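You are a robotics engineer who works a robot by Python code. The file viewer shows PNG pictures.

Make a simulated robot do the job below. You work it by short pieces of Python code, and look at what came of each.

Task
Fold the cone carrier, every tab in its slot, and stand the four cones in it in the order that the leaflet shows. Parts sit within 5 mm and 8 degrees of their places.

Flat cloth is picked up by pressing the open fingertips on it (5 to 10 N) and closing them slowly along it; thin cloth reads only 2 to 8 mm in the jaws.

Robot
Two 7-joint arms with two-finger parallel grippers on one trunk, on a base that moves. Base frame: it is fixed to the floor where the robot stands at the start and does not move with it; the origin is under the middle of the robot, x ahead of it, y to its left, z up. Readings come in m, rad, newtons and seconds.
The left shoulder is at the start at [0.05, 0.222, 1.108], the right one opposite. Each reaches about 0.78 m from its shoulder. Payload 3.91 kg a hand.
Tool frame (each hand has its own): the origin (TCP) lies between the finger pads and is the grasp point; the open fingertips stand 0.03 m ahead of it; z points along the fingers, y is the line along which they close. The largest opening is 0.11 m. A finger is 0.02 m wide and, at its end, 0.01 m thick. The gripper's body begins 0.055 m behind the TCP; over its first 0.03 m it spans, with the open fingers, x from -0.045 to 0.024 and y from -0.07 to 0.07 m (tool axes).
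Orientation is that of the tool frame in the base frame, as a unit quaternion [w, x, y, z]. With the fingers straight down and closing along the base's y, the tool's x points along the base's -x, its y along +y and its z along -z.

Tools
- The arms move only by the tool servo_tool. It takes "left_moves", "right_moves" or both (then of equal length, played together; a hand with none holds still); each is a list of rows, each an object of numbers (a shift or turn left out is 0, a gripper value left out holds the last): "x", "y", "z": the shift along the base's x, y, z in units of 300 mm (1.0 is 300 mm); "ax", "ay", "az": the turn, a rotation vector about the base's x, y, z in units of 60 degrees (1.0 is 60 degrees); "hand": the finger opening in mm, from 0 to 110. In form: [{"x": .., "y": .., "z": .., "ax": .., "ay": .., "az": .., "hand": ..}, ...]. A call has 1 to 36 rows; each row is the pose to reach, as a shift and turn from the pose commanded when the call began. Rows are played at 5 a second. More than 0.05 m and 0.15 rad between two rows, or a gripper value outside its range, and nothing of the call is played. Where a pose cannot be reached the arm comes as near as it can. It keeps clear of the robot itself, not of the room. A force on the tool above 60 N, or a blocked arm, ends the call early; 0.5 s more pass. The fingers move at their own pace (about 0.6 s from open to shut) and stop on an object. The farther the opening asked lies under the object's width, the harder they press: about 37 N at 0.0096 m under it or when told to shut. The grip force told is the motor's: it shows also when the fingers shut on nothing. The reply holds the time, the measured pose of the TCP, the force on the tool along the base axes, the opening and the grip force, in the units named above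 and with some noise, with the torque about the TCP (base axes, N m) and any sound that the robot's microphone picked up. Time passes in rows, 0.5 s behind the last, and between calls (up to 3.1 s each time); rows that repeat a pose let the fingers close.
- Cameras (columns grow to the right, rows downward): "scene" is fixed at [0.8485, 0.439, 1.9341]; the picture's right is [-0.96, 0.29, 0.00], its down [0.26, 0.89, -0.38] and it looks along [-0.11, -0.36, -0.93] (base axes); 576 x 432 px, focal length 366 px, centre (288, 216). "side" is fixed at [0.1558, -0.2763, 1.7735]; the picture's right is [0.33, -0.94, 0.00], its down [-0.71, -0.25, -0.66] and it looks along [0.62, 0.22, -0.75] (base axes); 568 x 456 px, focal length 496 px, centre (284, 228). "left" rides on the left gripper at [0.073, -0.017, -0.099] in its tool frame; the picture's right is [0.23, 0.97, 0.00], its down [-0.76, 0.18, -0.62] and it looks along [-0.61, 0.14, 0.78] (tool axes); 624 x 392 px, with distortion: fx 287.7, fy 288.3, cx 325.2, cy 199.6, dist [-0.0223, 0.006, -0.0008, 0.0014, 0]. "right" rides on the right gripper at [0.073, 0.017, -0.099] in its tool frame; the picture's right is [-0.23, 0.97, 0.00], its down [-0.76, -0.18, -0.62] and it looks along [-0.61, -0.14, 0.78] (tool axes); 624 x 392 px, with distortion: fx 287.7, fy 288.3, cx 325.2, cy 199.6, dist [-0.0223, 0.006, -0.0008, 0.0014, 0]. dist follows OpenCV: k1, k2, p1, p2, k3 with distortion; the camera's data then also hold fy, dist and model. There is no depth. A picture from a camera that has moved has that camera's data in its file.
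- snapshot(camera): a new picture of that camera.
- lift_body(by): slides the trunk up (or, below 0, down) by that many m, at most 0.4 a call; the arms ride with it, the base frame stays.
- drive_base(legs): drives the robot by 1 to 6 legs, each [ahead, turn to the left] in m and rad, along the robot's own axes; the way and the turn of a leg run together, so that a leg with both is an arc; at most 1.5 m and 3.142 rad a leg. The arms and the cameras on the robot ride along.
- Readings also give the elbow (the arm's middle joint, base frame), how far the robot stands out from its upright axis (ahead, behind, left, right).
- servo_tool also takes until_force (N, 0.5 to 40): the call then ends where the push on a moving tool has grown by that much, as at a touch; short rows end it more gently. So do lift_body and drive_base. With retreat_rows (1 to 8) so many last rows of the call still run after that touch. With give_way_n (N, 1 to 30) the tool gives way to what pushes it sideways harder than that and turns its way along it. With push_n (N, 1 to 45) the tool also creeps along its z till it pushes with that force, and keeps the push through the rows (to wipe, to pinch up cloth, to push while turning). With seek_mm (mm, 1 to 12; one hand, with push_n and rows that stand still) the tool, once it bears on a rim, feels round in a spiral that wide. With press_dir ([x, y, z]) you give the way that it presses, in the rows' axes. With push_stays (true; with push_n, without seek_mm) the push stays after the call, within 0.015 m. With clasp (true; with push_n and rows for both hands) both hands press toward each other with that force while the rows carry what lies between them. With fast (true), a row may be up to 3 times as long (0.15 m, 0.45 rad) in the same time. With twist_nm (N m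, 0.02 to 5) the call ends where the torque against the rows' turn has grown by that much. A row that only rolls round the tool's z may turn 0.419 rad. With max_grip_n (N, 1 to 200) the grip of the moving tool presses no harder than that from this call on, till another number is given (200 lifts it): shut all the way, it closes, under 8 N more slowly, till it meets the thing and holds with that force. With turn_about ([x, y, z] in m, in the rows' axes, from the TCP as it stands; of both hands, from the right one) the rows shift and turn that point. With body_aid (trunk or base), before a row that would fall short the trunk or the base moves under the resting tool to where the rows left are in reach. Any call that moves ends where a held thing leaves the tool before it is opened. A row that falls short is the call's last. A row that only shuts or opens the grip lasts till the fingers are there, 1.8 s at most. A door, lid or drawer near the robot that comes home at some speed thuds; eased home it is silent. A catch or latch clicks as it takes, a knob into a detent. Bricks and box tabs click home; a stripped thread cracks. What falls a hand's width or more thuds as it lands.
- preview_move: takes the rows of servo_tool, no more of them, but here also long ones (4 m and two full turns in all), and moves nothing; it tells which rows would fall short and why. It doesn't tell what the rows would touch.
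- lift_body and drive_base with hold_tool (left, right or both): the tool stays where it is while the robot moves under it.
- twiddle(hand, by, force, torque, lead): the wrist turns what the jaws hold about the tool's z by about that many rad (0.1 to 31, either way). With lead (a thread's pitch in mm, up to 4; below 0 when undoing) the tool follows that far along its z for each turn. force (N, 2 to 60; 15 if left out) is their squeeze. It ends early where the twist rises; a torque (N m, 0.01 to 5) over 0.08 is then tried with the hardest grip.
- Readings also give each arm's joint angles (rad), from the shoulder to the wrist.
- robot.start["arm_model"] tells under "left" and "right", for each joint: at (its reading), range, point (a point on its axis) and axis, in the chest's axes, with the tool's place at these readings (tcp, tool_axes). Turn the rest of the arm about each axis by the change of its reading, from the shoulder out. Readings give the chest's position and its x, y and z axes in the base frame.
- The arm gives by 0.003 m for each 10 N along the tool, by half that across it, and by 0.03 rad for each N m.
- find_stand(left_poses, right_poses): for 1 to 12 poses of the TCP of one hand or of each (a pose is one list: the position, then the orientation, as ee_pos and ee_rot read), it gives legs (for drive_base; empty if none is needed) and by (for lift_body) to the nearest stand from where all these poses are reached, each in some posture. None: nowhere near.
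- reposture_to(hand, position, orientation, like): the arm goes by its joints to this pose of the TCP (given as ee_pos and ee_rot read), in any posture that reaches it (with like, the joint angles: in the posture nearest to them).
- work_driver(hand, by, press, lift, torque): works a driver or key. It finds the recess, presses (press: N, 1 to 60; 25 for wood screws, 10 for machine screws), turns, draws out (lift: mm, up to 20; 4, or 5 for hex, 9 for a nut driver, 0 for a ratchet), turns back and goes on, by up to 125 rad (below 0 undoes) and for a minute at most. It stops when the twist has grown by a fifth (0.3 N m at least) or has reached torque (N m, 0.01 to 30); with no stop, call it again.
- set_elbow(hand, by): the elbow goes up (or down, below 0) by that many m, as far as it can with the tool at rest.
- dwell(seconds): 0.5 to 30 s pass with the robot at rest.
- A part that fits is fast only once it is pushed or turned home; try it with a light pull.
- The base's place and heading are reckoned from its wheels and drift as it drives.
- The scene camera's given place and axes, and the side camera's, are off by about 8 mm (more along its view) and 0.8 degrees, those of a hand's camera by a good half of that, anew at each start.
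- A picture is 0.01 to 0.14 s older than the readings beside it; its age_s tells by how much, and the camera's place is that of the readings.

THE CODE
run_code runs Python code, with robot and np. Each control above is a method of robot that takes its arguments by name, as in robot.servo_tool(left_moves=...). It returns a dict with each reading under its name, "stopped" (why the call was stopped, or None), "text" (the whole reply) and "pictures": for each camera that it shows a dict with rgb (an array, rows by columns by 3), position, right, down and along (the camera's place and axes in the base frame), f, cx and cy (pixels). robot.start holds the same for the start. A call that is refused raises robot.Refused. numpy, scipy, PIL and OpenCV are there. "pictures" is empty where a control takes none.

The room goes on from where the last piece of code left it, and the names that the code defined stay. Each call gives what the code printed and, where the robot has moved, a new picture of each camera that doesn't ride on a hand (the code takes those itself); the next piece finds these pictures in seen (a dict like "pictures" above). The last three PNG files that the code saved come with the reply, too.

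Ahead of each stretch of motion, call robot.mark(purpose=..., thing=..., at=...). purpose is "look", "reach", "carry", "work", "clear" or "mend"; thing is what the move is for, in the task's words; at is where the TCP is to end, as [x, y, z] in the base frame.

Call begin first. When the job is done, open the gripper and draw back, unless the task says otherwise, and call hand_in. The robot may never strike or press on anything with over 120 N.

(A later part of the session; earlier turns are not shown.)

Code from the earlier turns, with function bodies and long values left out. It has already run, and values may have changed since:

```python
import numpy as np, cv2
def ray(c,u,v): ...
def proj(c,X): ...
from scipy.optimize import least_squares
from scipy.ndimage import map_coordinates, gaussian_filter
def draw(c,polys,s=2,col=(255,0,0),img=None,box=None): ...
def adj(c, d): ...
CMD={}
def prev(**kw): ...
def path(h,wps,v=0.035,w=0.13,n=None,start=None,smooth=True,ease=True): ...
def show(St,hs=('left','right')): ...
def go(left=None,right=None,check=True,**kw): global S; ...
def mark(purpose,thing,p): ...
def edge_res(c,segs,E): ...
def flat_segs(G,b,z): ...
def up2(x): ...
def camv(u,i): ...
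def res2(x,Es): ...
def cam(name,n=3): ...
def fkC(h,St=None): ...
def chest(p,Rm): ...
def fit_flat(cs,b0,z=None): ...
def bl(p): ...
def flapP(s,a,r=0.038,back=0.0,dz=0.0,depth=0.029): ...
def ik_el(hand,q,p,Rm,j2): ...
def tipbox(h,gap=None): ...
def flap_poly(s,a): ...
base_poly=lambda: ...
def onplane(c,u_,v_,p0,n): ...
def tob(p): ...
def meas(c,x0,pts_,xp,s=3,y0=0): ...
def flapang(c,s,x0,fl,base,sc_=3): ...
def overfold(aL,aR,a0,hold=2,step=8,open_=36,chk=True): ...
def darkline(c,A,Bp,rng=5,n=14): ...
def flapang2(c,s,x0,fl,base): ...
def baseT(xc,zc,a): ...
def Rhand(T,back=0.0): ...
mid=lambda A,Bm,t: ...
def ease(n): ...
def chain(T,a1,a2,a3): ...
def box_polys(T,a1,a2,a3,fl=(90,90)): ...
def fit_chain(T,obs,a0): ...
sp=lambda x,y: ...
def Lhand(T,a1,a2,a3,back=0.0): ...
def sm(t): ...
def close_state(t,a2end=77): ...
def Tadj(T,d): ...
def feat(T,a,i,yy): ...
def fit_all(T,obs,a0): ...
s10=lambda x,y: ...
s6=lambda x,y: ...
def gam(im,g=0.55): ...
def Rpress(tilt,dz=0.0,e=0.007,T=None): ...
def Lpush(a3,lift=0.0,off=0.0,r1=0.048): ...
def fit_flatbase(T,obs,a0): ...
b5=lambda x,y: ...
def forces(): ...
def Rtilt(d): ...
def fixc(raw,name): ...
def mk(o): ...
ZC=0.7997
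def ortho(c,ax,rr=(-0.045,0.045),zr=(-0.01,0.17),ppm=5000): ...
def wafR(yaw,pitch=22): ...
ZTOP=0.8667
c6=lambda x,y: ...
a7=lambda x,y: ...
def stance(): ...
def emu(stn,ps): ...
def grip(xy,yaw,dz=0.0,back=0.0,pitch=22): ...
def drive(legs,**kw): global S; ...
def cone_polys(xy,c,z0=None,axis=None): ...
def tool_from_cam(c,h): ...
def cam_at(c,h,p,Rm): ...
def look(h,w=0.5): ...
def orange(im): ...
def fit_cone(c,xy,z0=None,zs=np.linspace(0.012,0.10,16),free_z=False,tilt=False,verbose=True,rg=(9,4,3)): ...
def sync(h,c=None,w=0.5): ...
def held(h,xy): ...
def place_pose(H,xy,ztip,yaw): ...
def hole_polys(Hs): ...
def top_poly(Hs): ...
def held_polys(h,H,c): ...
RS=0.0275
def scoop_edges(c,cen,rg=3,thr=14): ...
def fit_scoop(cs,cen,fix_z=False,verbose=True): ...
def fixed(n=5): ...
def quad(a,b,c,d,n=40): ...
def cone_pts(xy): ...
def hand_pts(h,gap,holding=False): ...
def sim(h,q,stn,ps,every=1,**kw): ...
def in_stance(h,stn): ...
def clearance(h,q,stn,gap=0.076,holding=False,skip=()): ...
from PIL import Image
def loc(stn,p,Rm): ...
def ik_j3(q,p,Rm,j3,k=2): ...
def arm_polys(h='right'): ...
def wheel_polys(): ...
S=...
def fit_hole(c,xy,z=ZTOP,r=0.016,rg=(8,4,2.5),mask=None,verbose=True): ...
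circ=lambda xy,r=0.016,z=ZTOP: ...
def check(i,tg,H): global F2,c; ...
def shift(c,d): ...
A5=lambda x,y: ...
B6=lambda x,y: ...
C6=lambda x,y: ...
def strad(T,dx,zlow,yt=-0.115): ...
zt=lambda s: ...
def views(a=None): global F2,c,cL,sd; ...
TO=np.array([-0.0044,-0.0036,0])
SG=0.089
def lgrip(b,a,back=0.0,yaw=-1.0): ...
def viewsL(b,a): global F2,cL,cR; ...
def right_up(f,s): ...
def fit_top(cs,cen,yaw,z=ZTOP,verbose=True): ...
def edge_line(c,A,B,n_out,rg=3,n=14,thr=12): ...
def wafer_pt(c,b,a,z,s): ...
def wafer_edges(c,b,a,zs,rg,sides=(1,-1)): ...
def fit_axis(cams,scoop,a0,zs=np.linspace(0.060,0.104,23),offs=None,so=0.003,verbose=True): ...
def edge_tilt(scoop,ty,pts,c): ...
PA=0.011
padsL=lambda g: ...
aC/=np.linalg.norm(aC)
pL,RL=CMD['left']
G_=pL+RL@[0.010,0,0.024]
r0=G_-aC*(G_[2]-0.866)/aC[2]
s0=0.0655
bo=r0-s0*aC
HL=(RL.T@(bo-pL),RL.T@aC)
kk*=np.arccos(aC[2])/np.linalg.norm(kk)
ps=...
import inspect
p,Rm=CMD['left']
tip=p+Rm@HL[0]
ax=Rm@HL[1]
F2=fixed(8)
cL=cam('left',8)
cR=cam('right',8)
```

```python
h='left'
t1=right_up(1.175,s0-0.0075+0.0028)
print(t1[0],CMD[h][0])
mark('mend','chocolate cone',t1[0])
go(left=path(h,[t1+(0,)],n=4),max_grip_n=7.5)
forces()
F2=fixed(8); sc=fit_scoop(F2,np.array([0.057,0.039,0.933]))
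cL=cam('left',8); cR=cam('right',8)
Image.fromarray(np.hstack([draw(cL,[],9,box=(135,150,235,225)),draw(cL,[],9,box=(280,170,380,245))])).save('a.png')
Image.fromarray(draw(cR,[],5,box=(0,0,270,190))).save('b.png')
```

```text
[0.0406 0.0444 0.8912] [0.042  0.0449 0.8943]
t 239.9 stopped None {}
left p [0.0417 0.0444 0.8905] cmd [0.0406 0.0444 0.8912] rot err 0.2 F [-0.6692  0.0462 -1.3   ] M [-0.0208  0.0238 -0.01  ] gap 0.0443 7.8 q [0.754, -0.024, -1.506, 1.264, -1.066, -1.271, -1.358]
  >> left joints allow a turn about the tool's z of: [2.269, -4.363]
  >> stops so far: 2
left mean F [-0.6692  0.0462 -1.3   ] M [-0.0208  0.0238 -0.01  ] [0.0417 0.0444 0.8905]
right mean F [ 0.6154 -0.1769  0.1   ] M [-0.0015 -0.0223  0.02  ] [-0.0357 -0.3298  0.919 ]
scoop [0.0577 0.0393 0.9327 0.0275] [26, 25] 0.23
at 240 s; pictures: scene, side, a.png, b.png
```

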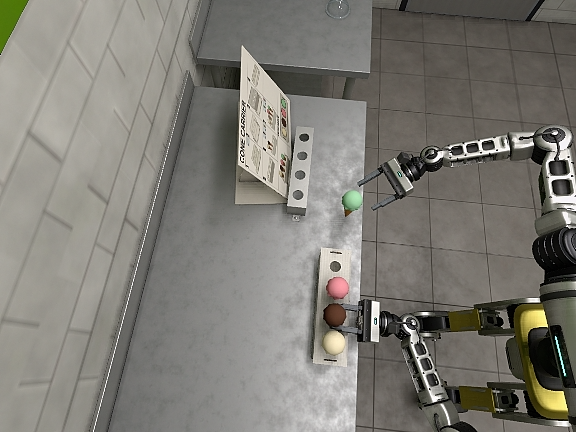

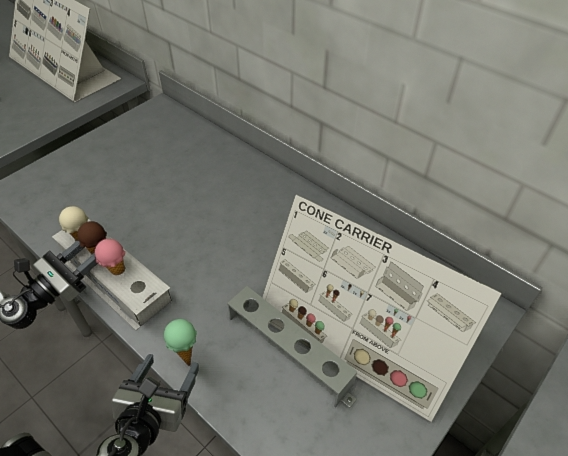

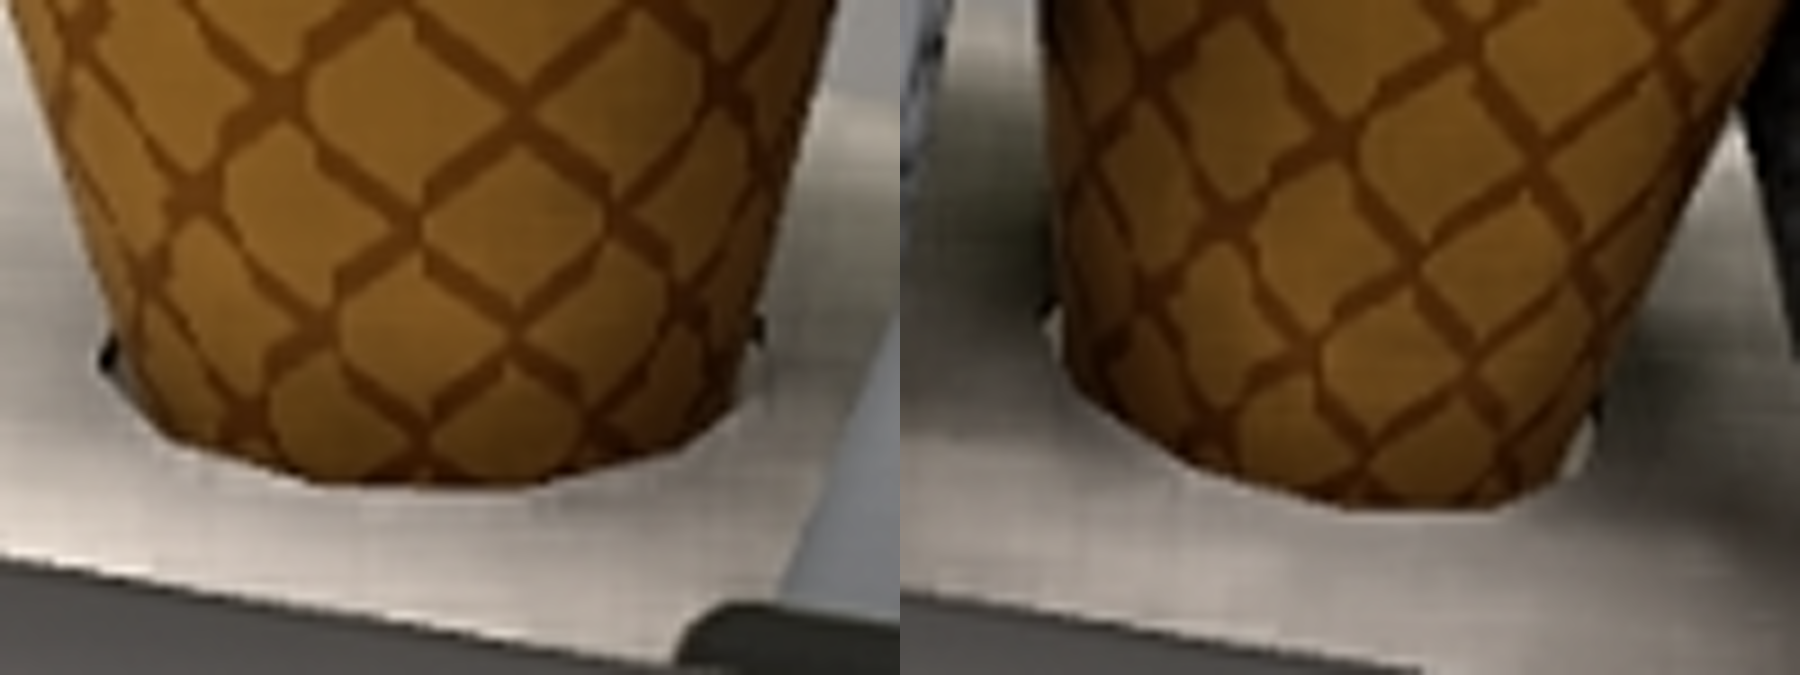

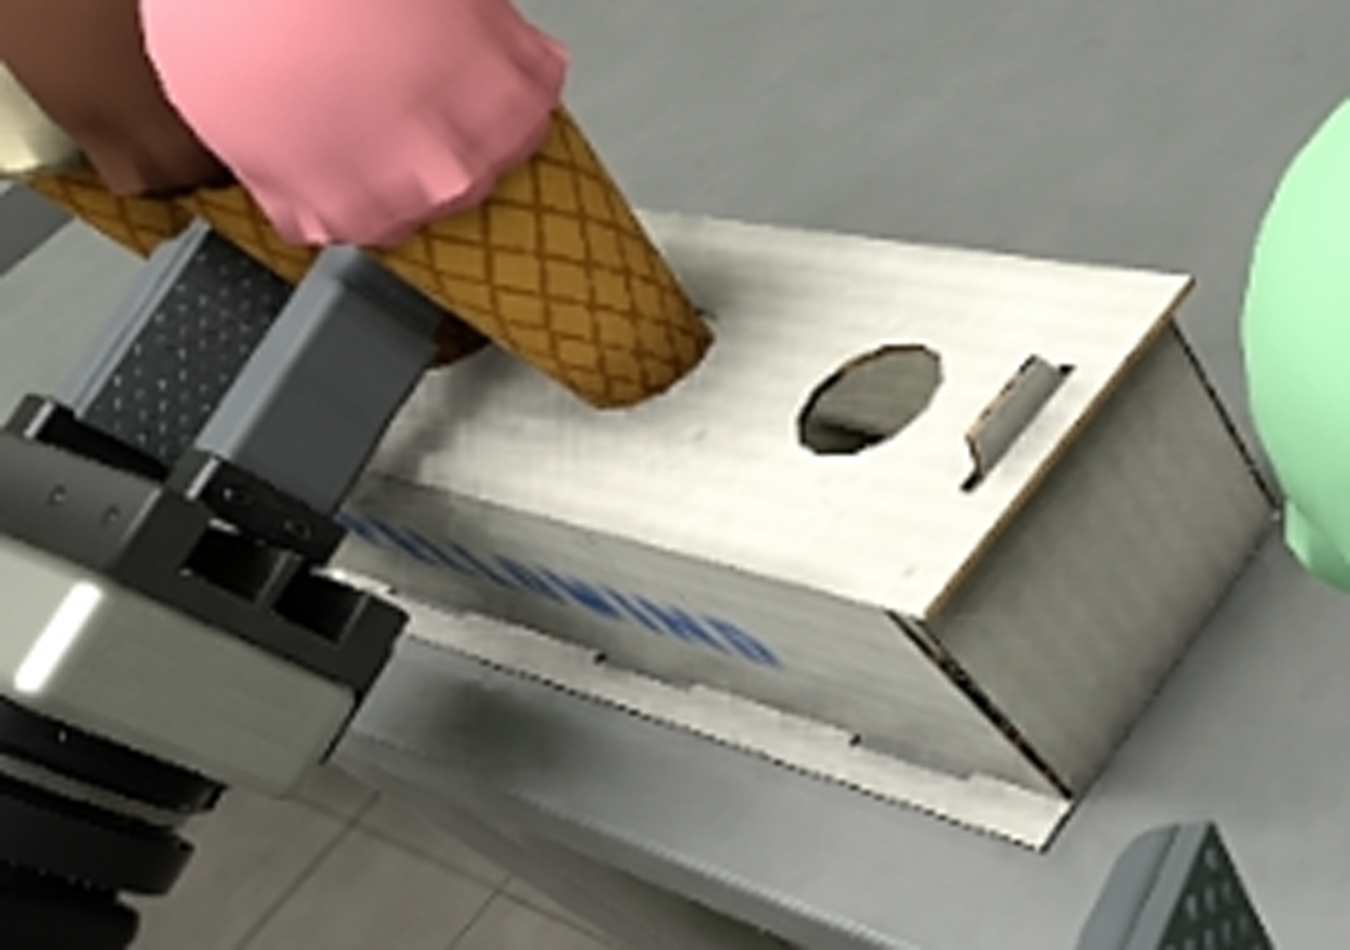

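```python
h='left'; p,Rm=CMD[h]
mark('clear','chocolate cone',p-0.055*Rm[:,2])
go(left=[(p,Rm,54)])
F2=fixed(8); sc=fit_scoop(F2,np.array([0.057,0.039,0.932]))
cL=cam('left',6); Image.fromarray(draw(cL,[],2)).save('a.png')
```

```text
t 240.5 stopped None {}
left p [0.0416 0.045  0.8915] cmd [0.0406 0.0444 0.8912] rot err 0.2 F [ 0.2077 -0.2385  0.6   ] M [0.0146 0.0169 0.    ] gap 0.0542 0.1 q [0.754, -0.026, -1.506, 1.265, -1.065, -1.271, -1.36]
  >> left joints allow a turn about the tool's z of: [2.269, -4.363]
  >> stops so far: 2
scoop [0.0605 0.0382 0.9366 0.0275] [27, 26] 0.39
at 241 s; pictures: scene, side, a.png
```

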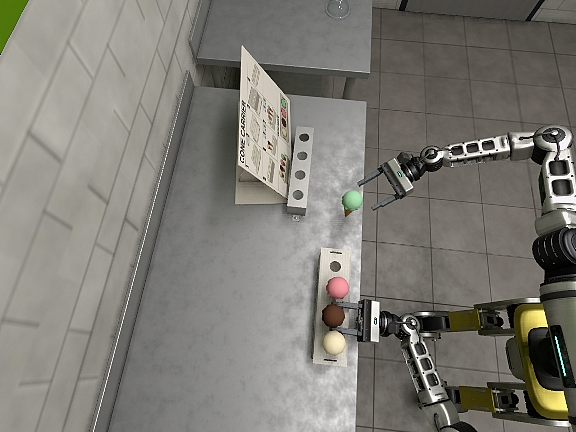

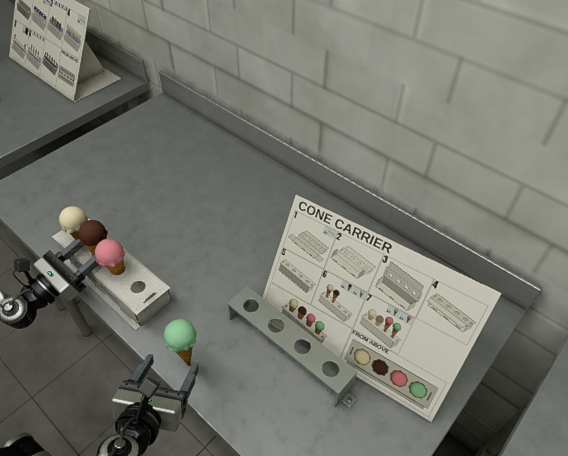

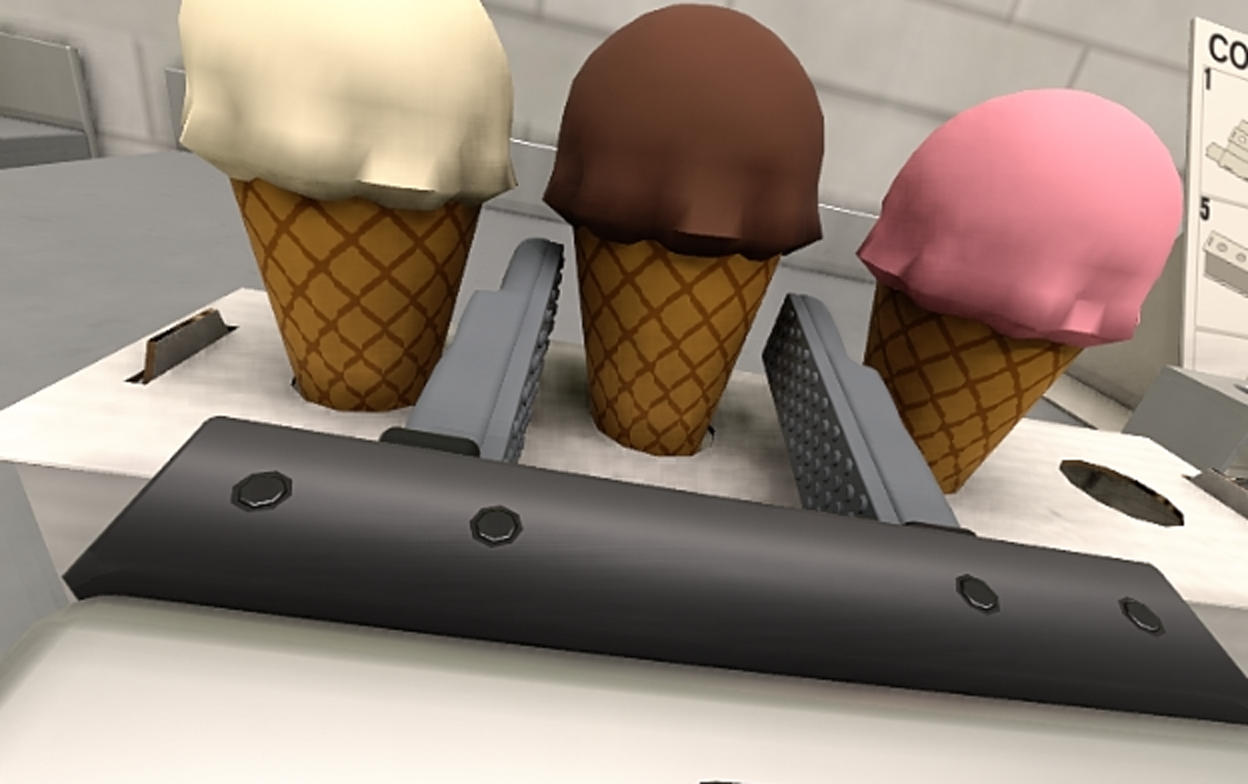

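```python
for g in ((0.061,0.041,0.932),(0.062,0.042,0.932)):
    F2=fixed(8); sc=fit_scoop(F2,np.array(g)); fit_scoop(F2,np.array(g),fix_z=True)
Image.fromarray(np.hstack([draw(F2[1],cone_polys(sc,F2[1],sc[2]-0.131),8,box=(40,195,160,315)),draw(F2[0],cone_polys(sc,F2[0],sc[2]-0.131),8,box=(295,250,385,370))])).save('c.png')
cL=cam('left',8)
Image.fromarray(np.hstack([draw(cL,[],9,box=(135,150,235,225)),draw(cL,[],9,box=(280,170,380,245))])).save('a.png')
```

```text
scoop [0.061  0.0402 0.9347 0.0275] [26, 26] 0.39
scoop [0.0614 0.0415 0.932  0.0279] [26, 27] 0.28
scoop [0.0608 0.0398 0.9351 0.0275] [26, 26] 0.37
scoop [0.0614 0.0415 0.932  0.0279] [26, 27] 0.27
at 241 s; pictures: c.png, a.png
```

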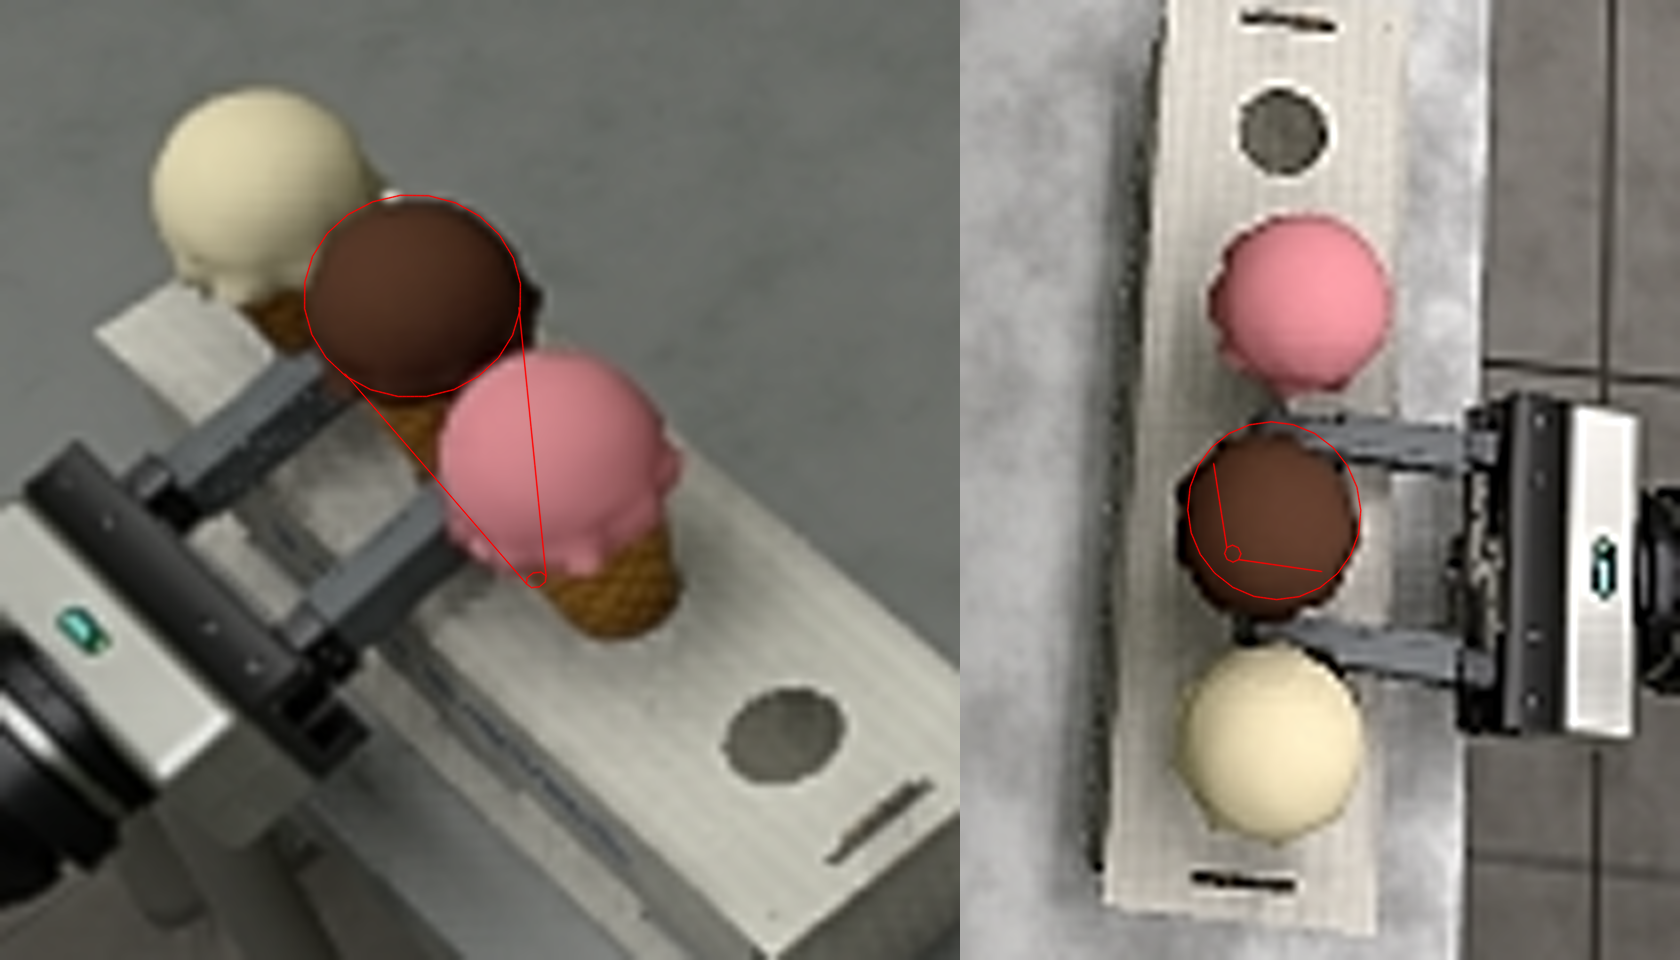

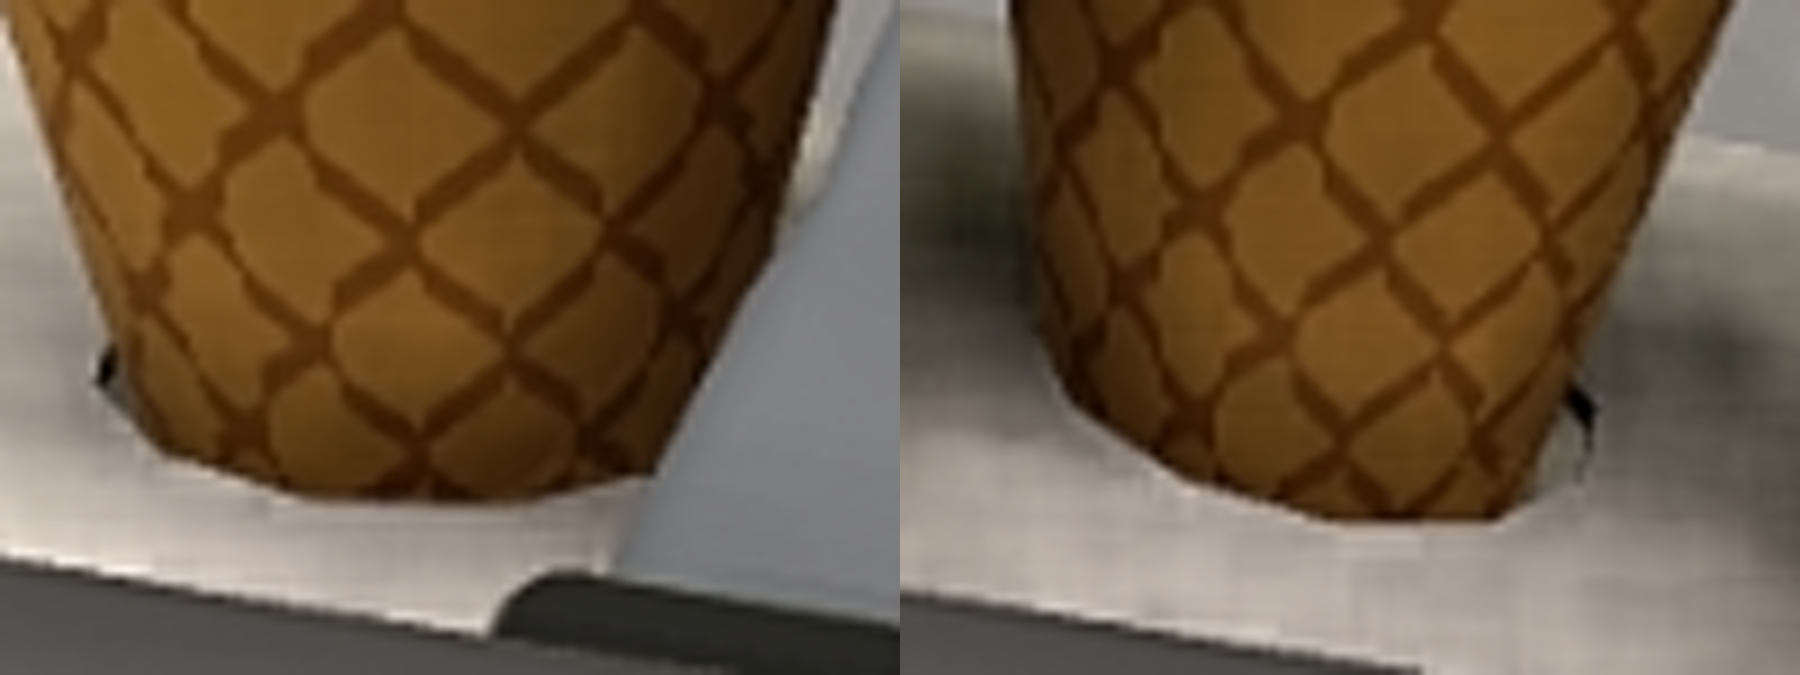

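```python
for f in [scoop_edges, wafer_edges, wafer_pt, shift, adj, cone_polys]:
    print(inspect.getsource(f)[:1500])
cR=cam('right',8); cL=cam('left',8)
Image.fromarray(draw(cR,[],6,box=(0,0,220,130))).save('b.png')
print(cL['position'],cR['position'],F2[0]['position'],F2[1]['position'])
```

```text
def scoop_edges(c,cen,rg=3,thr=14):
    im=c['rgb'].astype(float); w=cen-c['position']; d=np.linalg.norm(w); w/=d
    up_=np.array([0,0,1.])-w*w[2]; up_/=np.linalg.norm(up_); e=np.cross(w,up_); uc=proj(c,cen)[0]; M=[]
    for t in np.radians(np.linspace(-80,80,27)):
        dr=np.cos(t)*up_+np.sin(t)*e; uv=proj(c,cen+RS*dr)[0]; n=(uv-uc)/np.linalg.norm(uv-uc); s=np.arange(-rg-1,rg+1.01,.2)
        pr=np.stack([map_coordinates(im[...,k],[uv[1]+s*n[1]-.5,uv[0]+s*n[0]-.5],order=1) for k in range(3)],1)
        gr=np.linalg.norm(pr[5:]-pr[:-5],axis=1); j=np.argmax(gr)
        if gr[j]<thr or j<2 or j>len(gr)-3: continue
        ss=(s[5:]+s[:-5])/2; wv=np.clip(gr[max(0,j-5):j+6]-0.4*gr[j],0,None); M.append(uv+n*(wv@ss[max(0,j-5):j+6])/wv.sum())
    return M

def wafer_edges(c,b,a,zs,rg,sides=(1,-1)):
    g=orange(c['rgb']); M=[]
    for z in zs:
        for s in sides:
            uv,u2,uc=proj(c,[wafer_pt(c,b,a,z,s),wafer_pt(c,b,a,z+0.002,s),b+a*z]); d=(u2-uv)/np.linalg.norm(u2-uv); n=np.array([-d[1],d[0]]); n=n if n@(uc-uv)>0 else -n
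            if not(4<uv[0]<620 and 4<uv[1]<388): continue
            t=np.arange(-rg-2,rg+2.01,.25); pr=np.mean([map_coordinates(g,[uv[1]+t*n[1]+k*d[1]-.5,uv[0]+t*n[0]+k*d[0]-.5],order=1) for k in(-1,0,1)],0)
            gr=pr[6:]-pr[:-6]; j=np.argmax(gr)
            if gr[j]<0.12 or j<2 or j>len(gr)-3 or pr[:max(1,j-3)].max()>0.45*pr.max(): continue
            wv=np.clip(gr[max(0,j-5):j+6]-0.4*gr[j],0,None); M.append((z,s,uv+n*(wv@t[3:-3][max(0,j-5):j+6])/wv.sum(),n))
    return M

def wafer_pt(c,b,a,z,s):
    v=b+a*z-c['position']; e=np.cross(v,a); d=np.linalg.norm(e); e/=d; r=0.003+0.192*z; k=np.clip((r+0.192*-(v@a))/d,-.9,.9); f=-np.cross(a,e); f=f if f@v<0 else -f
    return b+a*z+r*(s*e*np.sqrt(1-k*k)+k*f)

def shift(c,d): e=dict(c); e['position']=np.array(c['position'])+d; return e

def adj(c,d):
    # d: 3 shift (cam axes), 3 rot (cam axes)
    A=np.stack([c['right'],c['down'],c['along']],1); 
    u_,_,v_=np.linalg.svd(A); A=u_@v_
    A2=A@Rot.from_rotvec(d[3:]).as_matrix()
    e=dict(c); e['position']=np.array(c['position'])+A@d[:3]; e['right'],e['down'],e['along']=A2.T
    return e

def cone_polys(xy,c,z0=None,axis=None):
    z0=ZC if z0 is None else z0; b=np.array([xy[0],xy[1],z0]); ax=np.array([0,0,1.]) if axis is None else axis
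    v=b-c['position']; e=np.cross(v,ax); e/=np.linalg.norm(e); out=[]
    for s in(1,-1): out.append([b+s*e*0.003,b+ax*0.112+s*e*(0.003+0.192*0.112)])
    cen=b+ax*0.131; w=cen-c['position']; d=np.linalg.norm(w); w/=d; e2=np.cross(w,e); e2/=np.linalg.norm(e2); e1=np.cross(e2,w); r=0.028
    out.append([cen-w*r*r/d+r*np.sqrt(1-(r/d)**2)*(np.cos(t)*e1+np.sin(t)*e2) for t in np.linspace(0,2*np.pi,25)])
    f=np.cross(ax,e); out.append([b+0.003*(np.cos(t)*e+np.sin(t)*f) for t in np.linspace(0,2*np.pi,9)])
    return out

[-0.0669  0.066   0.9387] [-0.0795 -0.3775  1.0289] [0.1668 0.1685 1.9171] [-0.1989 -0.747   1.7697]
at 241 s; pictures: b.png
```

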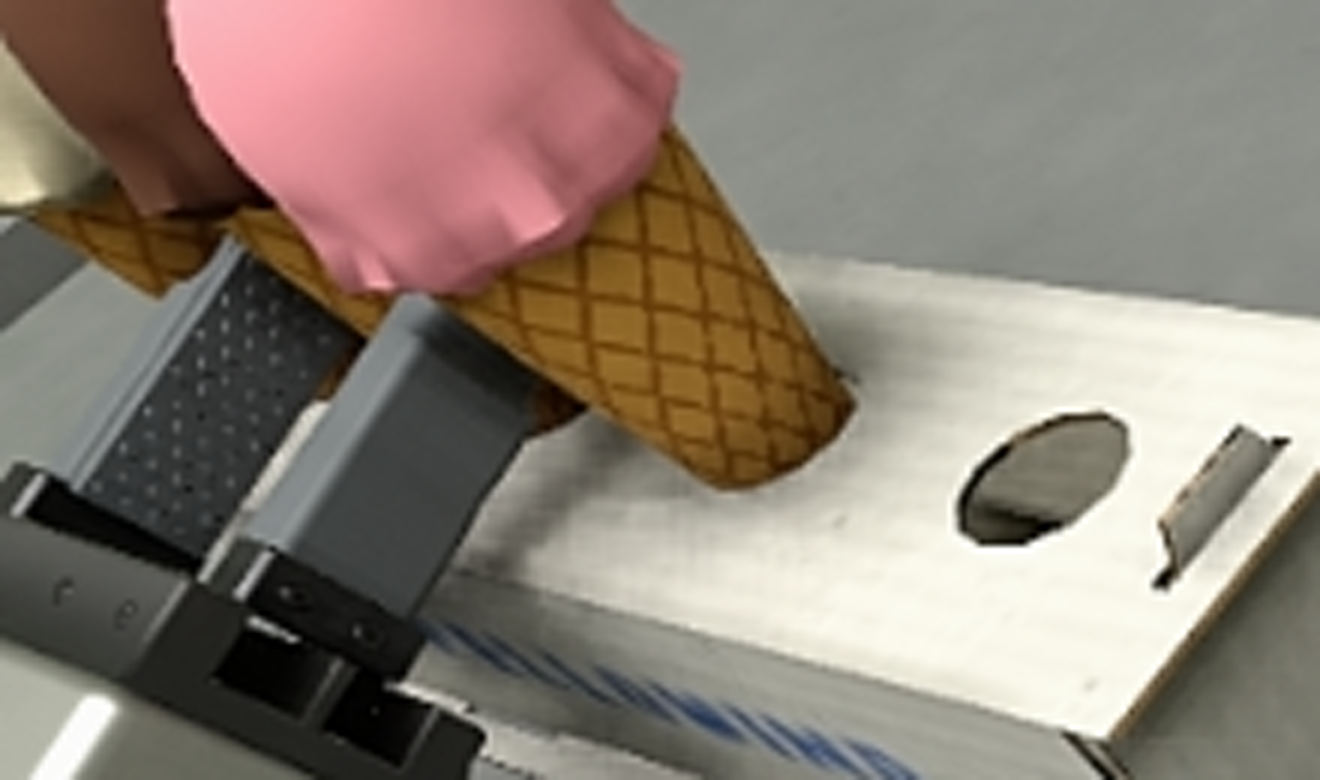

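```python
def rim_edges(c,xy,rg,filled=True):
    """near arc of a hole: dark/orange inside -> bright card outside"""
    g=c['rgb'].astype(float)[...,2]; M=[]; v=c['position'][:2]-xy; a0=np.arctan2(v[1],v[0])
    for a in (a0+np.radians(np.linspace(-55,55,15)) if filled else np.linspace(0,2*np.pi,24,endpoint=False)):
        e=np.array([np.cos(a),np.sin(a),0]); P0=np.r_[xy,ZTOP]+0.016*e; uv,u2,u3=proj(c,[P0,P0+0.001*np.cross([0,0,1],e),P0+0.001*e]); d=(u2-uv)/np.linalg.norm(u2-uv); n=np.array([-d[1],d[0]]); n=n if n@(u3-uv)>0 else -n
        if not(4<uv[0]<620 and 4<uv[1]<388): continue
        t=np.arange(-rg-2,rg+2.01,.25); pr=map_coordinates(g,[uv[1]+t*n[1]-.5,uv[0]+t*n[0]-.5],order=1); gr=pr[6:]-pr[:-6]; j=np.argmax(gr)
        if gr[j]<35 or j<2 or j>len(gr)-3 or pr[j+6]<115: continue
        wv=np.clip(gr[max(0,j-5):j+6]-0.4*gr[j],0,None); M.append((a,uv+n*(wv@t[3:-3][max(0,j-5):j+6])/wv.sum(),n))
    return M
def sc_edges(c,cen,rg,lo=-100,hi=100,thr=18):
    im=c['rgb'].astype(float); w=cen-c['position']; d=np.linalg.norm(w); w/=d
    up_=np.array([0,0,1.])-w*w[2]; up_/=np.linalg.norm(up_); e=np.cross(w,up_); M=[]; k=RS/d
    for t in np.radians(np.linspace(lo,hi,31)):
        dr=np.cos(t)*up_+np.sin(t)*e; q=cen+RS*(dr*np.sqrt(1-k*k)-k*w); uv,u2=proj(c,[q,q+0.001*dr]); n=(u2-uv)/np.linalg.norm(u2-uv); s=np.arange(-rg-1,rg+1.01,.2)
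        if not(rg+2<uv[0]<620 and rg+2<uv[1]<388): continue
        pr=np.stack([map_coordinates(im[...,k_],[uv[1]+s*n[1]-.5,uv[0]+s*n[0]-.5],order=1) for k_ in range(3)],1)
        gr=np.linalg.norm(pr[5:]-pr[:-5],axis=1); j=np.argmax(gr)
        if gr[j]<thr or j<2 or j>len(gr)-3: continue
        ss=(s[5:]+s[:-5])/2; wv=np.clip(gr[max(0,j-5):j+6]-0.4*gr[j],0,None); M.append(uv+n*(wv@ss[max(0,j-5):j+6])/wv.sum())
    return M
HT=np.array([[0.058,0.110],[0.058,0.0385],[0.058,-0.033],[0.058,-0.1045]])
def joint(cams,scs,nc=3,show_=True):
    # x: cams 6 each, cones 4 each (rim offset, lean), scoop r, scoop s, wafer dr, fixed-cam bias 2
    n0=6*len(cams); x=np.zeros(n0+4*nc+5); x[-5]=RS; x[-4]=0.1305
    base=[shift(c,np.r_[TO[:2],0]) for c in cams]
    for i in range(nc): d=scs[i][:2]-HT[i]-[-0.0012,0]; x[n0+4*i:n0+4*i+2]=0.3*d; x[n0+4*i+2:n0+4*i+4]=0.7*d/0.066
    def cone(x,i):
        o=x[n0+4*i:n0+4*i+4]; a=np.r_[o[2:],1]; a/=np.linalg.norm(a); b=np.r_[HT[i]+o[:2],ZTOP]-a*(ZTOP-ZC-0.0015)/a[2]; return b,a
    for rg in (7,4,3,2):
        E=[]
        for k,c0 in enumerate(base):
            c=adj(c0,x[6*k:6*k+6]); e={'h':[rim_edges(c,HT[i],rg,i<nc) for i in range(4)],'w':[],'s':[]}
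            for i in range(nc):
                b,a=cone(x,i); e['w'].append(wafer_edges(c,b,a,np.linspace(0.066,0.104,14),rg)); e['s'].append(sc_edges(c,b+a*x[-4],rg+1,-85,85))
            e['sr']=[[ray(c0,*m) for m in M] for M in e['s']]; E.append(e)
        def f(x):
            r_=[]
            for k,(c0,e) in enumerate(zip(base,E)):
                c=adj(c0,x[6*k:6*k+6]); Rr=np.stack([c['right'],c['down'],c['along']],1)@np.stack([c0['right'],c0['down'],c0['along']],0)
                for i in range(4): r_+=[(proj(c,np.r_[HT[i]+0.0158*np.array([np.cos(a),np.sin(a)]),ZTOP])[0]-m)@n for a,m,n in e['h'][i]]
                for i in range(nc):
                    b,a=cone(x,i); r_+=[(proj(c,wafer_pt(c,b-a*x[-3]/0.192,a,z+x[-3]/0.192,s))[0]-m)@n for z,s,m,n in e['w'][i]]
                    cen=b+a*x[-4]; v=cen-c['position']; r_+=[0.6*(np.linalg.norm(np.cross(v,Rr@d))-x[-5])*c['f']/np.linalg.norm(v) for o,d in e['sr'][i]]
                r_+=list(x[6*k:6*k+3]/0.003*0.5)+list(x[6*k+3:6*k+6]/0.004*0.5)
            for i in range(nc): b,a=cone(x,i); r_+=list(((b+a*x[-4])[:2]+x[-2:]-scs[i][:2])/0.0007*0.5)
            return np.r_[r_,(x[-5]-RS)/0.001,(x[-4]-0.1305)/0.002,x[-3]/0.001,x[-2:]/0.003]
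        s_=least_squares(f,x,loss='soft_l1',f_scale=0.5,x_scale=0.01,max_nfev=25); x=s_.x
    print('cams',x[:n0].round(4),'r,s,dr,bias',x[-5:].round(4),'med',np.median(np.abs(s_.fun)).round(2))
    for i in range(nc):
        b,a=cone(x,i); print(i,'mm: tip',((b[:2]-HT[i])*1e3).round(1),'rim',(x[n0+4*i:n0+4*i+2]*1e3).round(1),'scoop',(((b+a*x[-4])[:2]-HT[i])*1e3).round(1),'lean',np.degrees(np.arccos(a[2])).round(1),[(len(e['h'][i]),len(e['w'][i]),len(e['s'][i])) for e in E])
    ims=[]
    for k,(c0,e) in enumerate(zip(base,E)):
        c=adj(c0,x[6*k:6*k+6]); im=draw(c,[circ(HT[i]) for i in range(4)]+sum([cone_polys(cone(x,i)[0],c,cone(x,i)[0][2],cone(x,i)[1]) for i in range(nc)],[]),2)
        for m in [m[1] for M in e['h'] for m in M]+[m[2] for M in e['w'] for m in M]+[m for M in e['s'] for m in M]: cv2.circle(im,tuple(int(t) for t in m*2),2,(0,0,255),-1)
        ims.append(im)
    Image.fromarray(np.vstack(ims)).save('a.png'); return x
scs=[np.array([0.0563,0.1095]),np.array([0.0614,0.0418]),np.array([0.0533,-0.0315])]
xj=joint([cL,cR],scs)
```

```text
cams [ 0.0008  0.0006 -0.0004 -0.0005 -0.0028 -0.0026 -0.0006 -0.0015  0.0048
 -0.0027 -0.0014 -0.0039] r,s,dr,bias [ 0.0283  0.1296 -0.0008 -0.0015 -0.0007] med 0.15
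0 mm: tip [-1.2 -0.3] rim [-0.3 -0.3] scoop [ 0.5 -0.2] lean 0.7 [(7, 25, 5), (2, 5, 0)]
1 mm: tip [-4.3 -3. ] rim [0.3 0.9] scoop [4.7 4.7] lean 5.2 [(11, 28, 28), (4, 6, 2)]
2 mm: tip [ 1.9 -2.8] rim [-0.8 -0.3] scoop [-3.4  2.2] lean 3.2 [(1, 19, 27), (14, 25, 7)]
at 241 s; pictures: a.png
```

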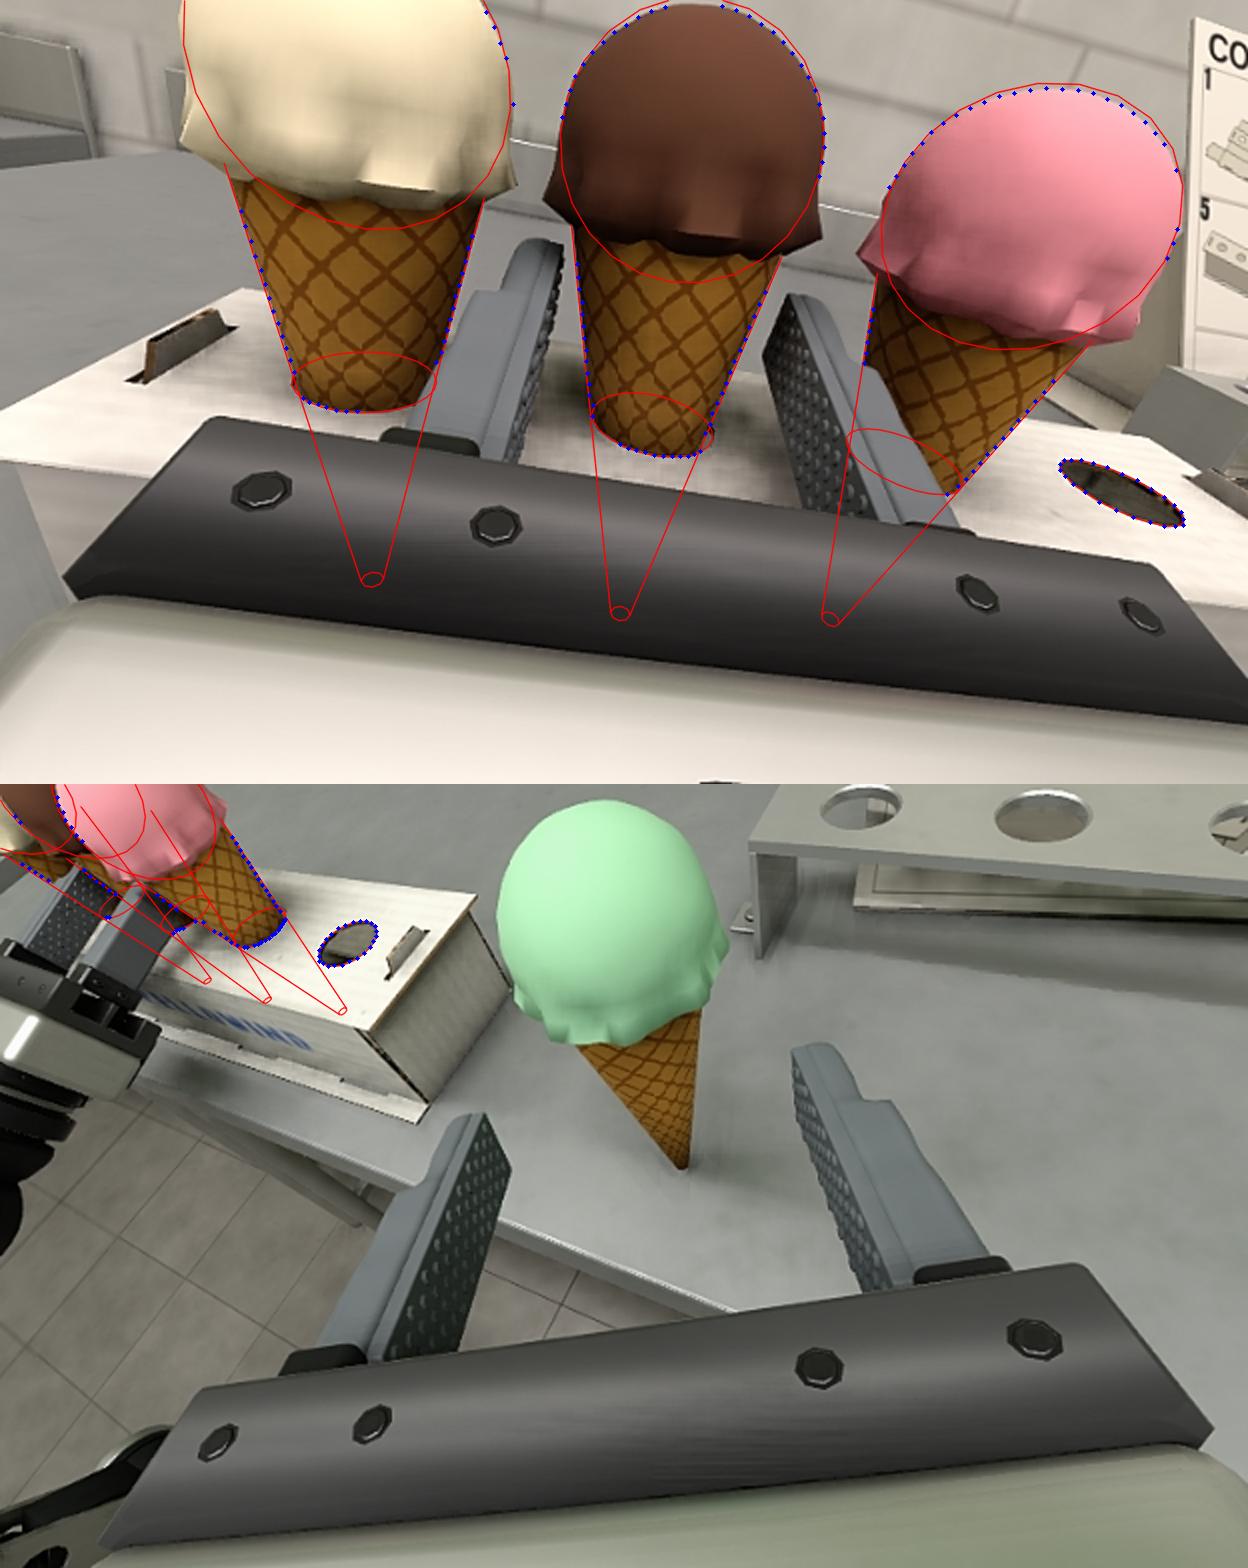

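```python
print(SG,PA)
def A_(c): return np.stack([c['right'],c['down'],c['along']],1)
def jcone(x,ncam,i):
    o=x[6*ncam+4*i:6*ncam+4*i+4]; a=np.r_[o[2:],1]; a/=np.linalg.norm(a); return np.r_[HT[i]+o[:2],ZTOP]-a*(ZTOP-ZC-0.0015)/a[2],a
def to_hand(x,k,c,h):
    """carrier frame -> frame in which the hand is commanded"""
    cf=adj(shift(c,np.r_[TO[:2],0]),x[6*k:6*k+6]); cc=cam_at(c,h,*CMD[h]); Rr=A_(cc)@A_(cf).T
    return Rr,cc['position']-Rr@cf['position']
h='left'; sync(h,cL,0.5)
Rr,tr=to_hand(xj,0,cL,h); b,a=jcone(xj,2,1); bo,ao=Rr@b+tr,Rr@a; hole_o=Rr@np.r_[HT[1],ZTOP]+tr; up_o=Rr[:,2]
print('cone',bo,ao,'hole',hole_o,'up',up_o)
p,Rm=CMD[h]; print('in tool',Rm.T@(bo+0.1*ao-p),Rm.T@ao)
PA=0.012
pg,Rg=lgrip(bo,ao); print(pg,Rg)
cc=cam_at(cL,h,p,Rm)
def fing(p,Rm,gap):
    out=[]
    for s in (1,-1):
        for y in (gap/2,gap/2+0.010): out.append([p+Rm@np.array([x,s*y,z]) for x,z in ((0.01,-0.04),(0.01,0.03),(-0.01,0.03),(-0.01,-0.04))])
    return out
im=draw(cc,fing(p,Rm,0.054),3,col=(0,255,0),box=(80,0,600,300))
im2=draw(cc,fing(pg,Rg,0.054)+[[bo+ao*z+0.031*np.array([np.cos(t),np.sin(t),0]) for t in np.linspace(0,6.29,25)] for z in (0.110,)],3,box=(80,0,600,300))
Image.fromarray(np.vstack([im,im2])).save('a.png')
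print(prev(left=path(h,[(pg,Rg,54)],n=5)))
```

```text
0.089 0.011
cone [0.0583 0.0395 0.8019] [0.0693 0.0605 0.9958] hole [0.0626 0.0426 0.8674] up [-0.0003  0.0013  1.    ]
in tool [ 0.0055 -0.0017  0.0256] [ 0.9628 -0.0816  0.2574]
[0.0465 0.0453 0.8917] [[ 0.0693 -0.0174  0.9974]
 [ 0.0605 -0.9979 -0.0216]
 [ 0.9958  0.0619 -0.0681]]
every row is in reach
at 241 s; pictures: scene, side, a.png
```

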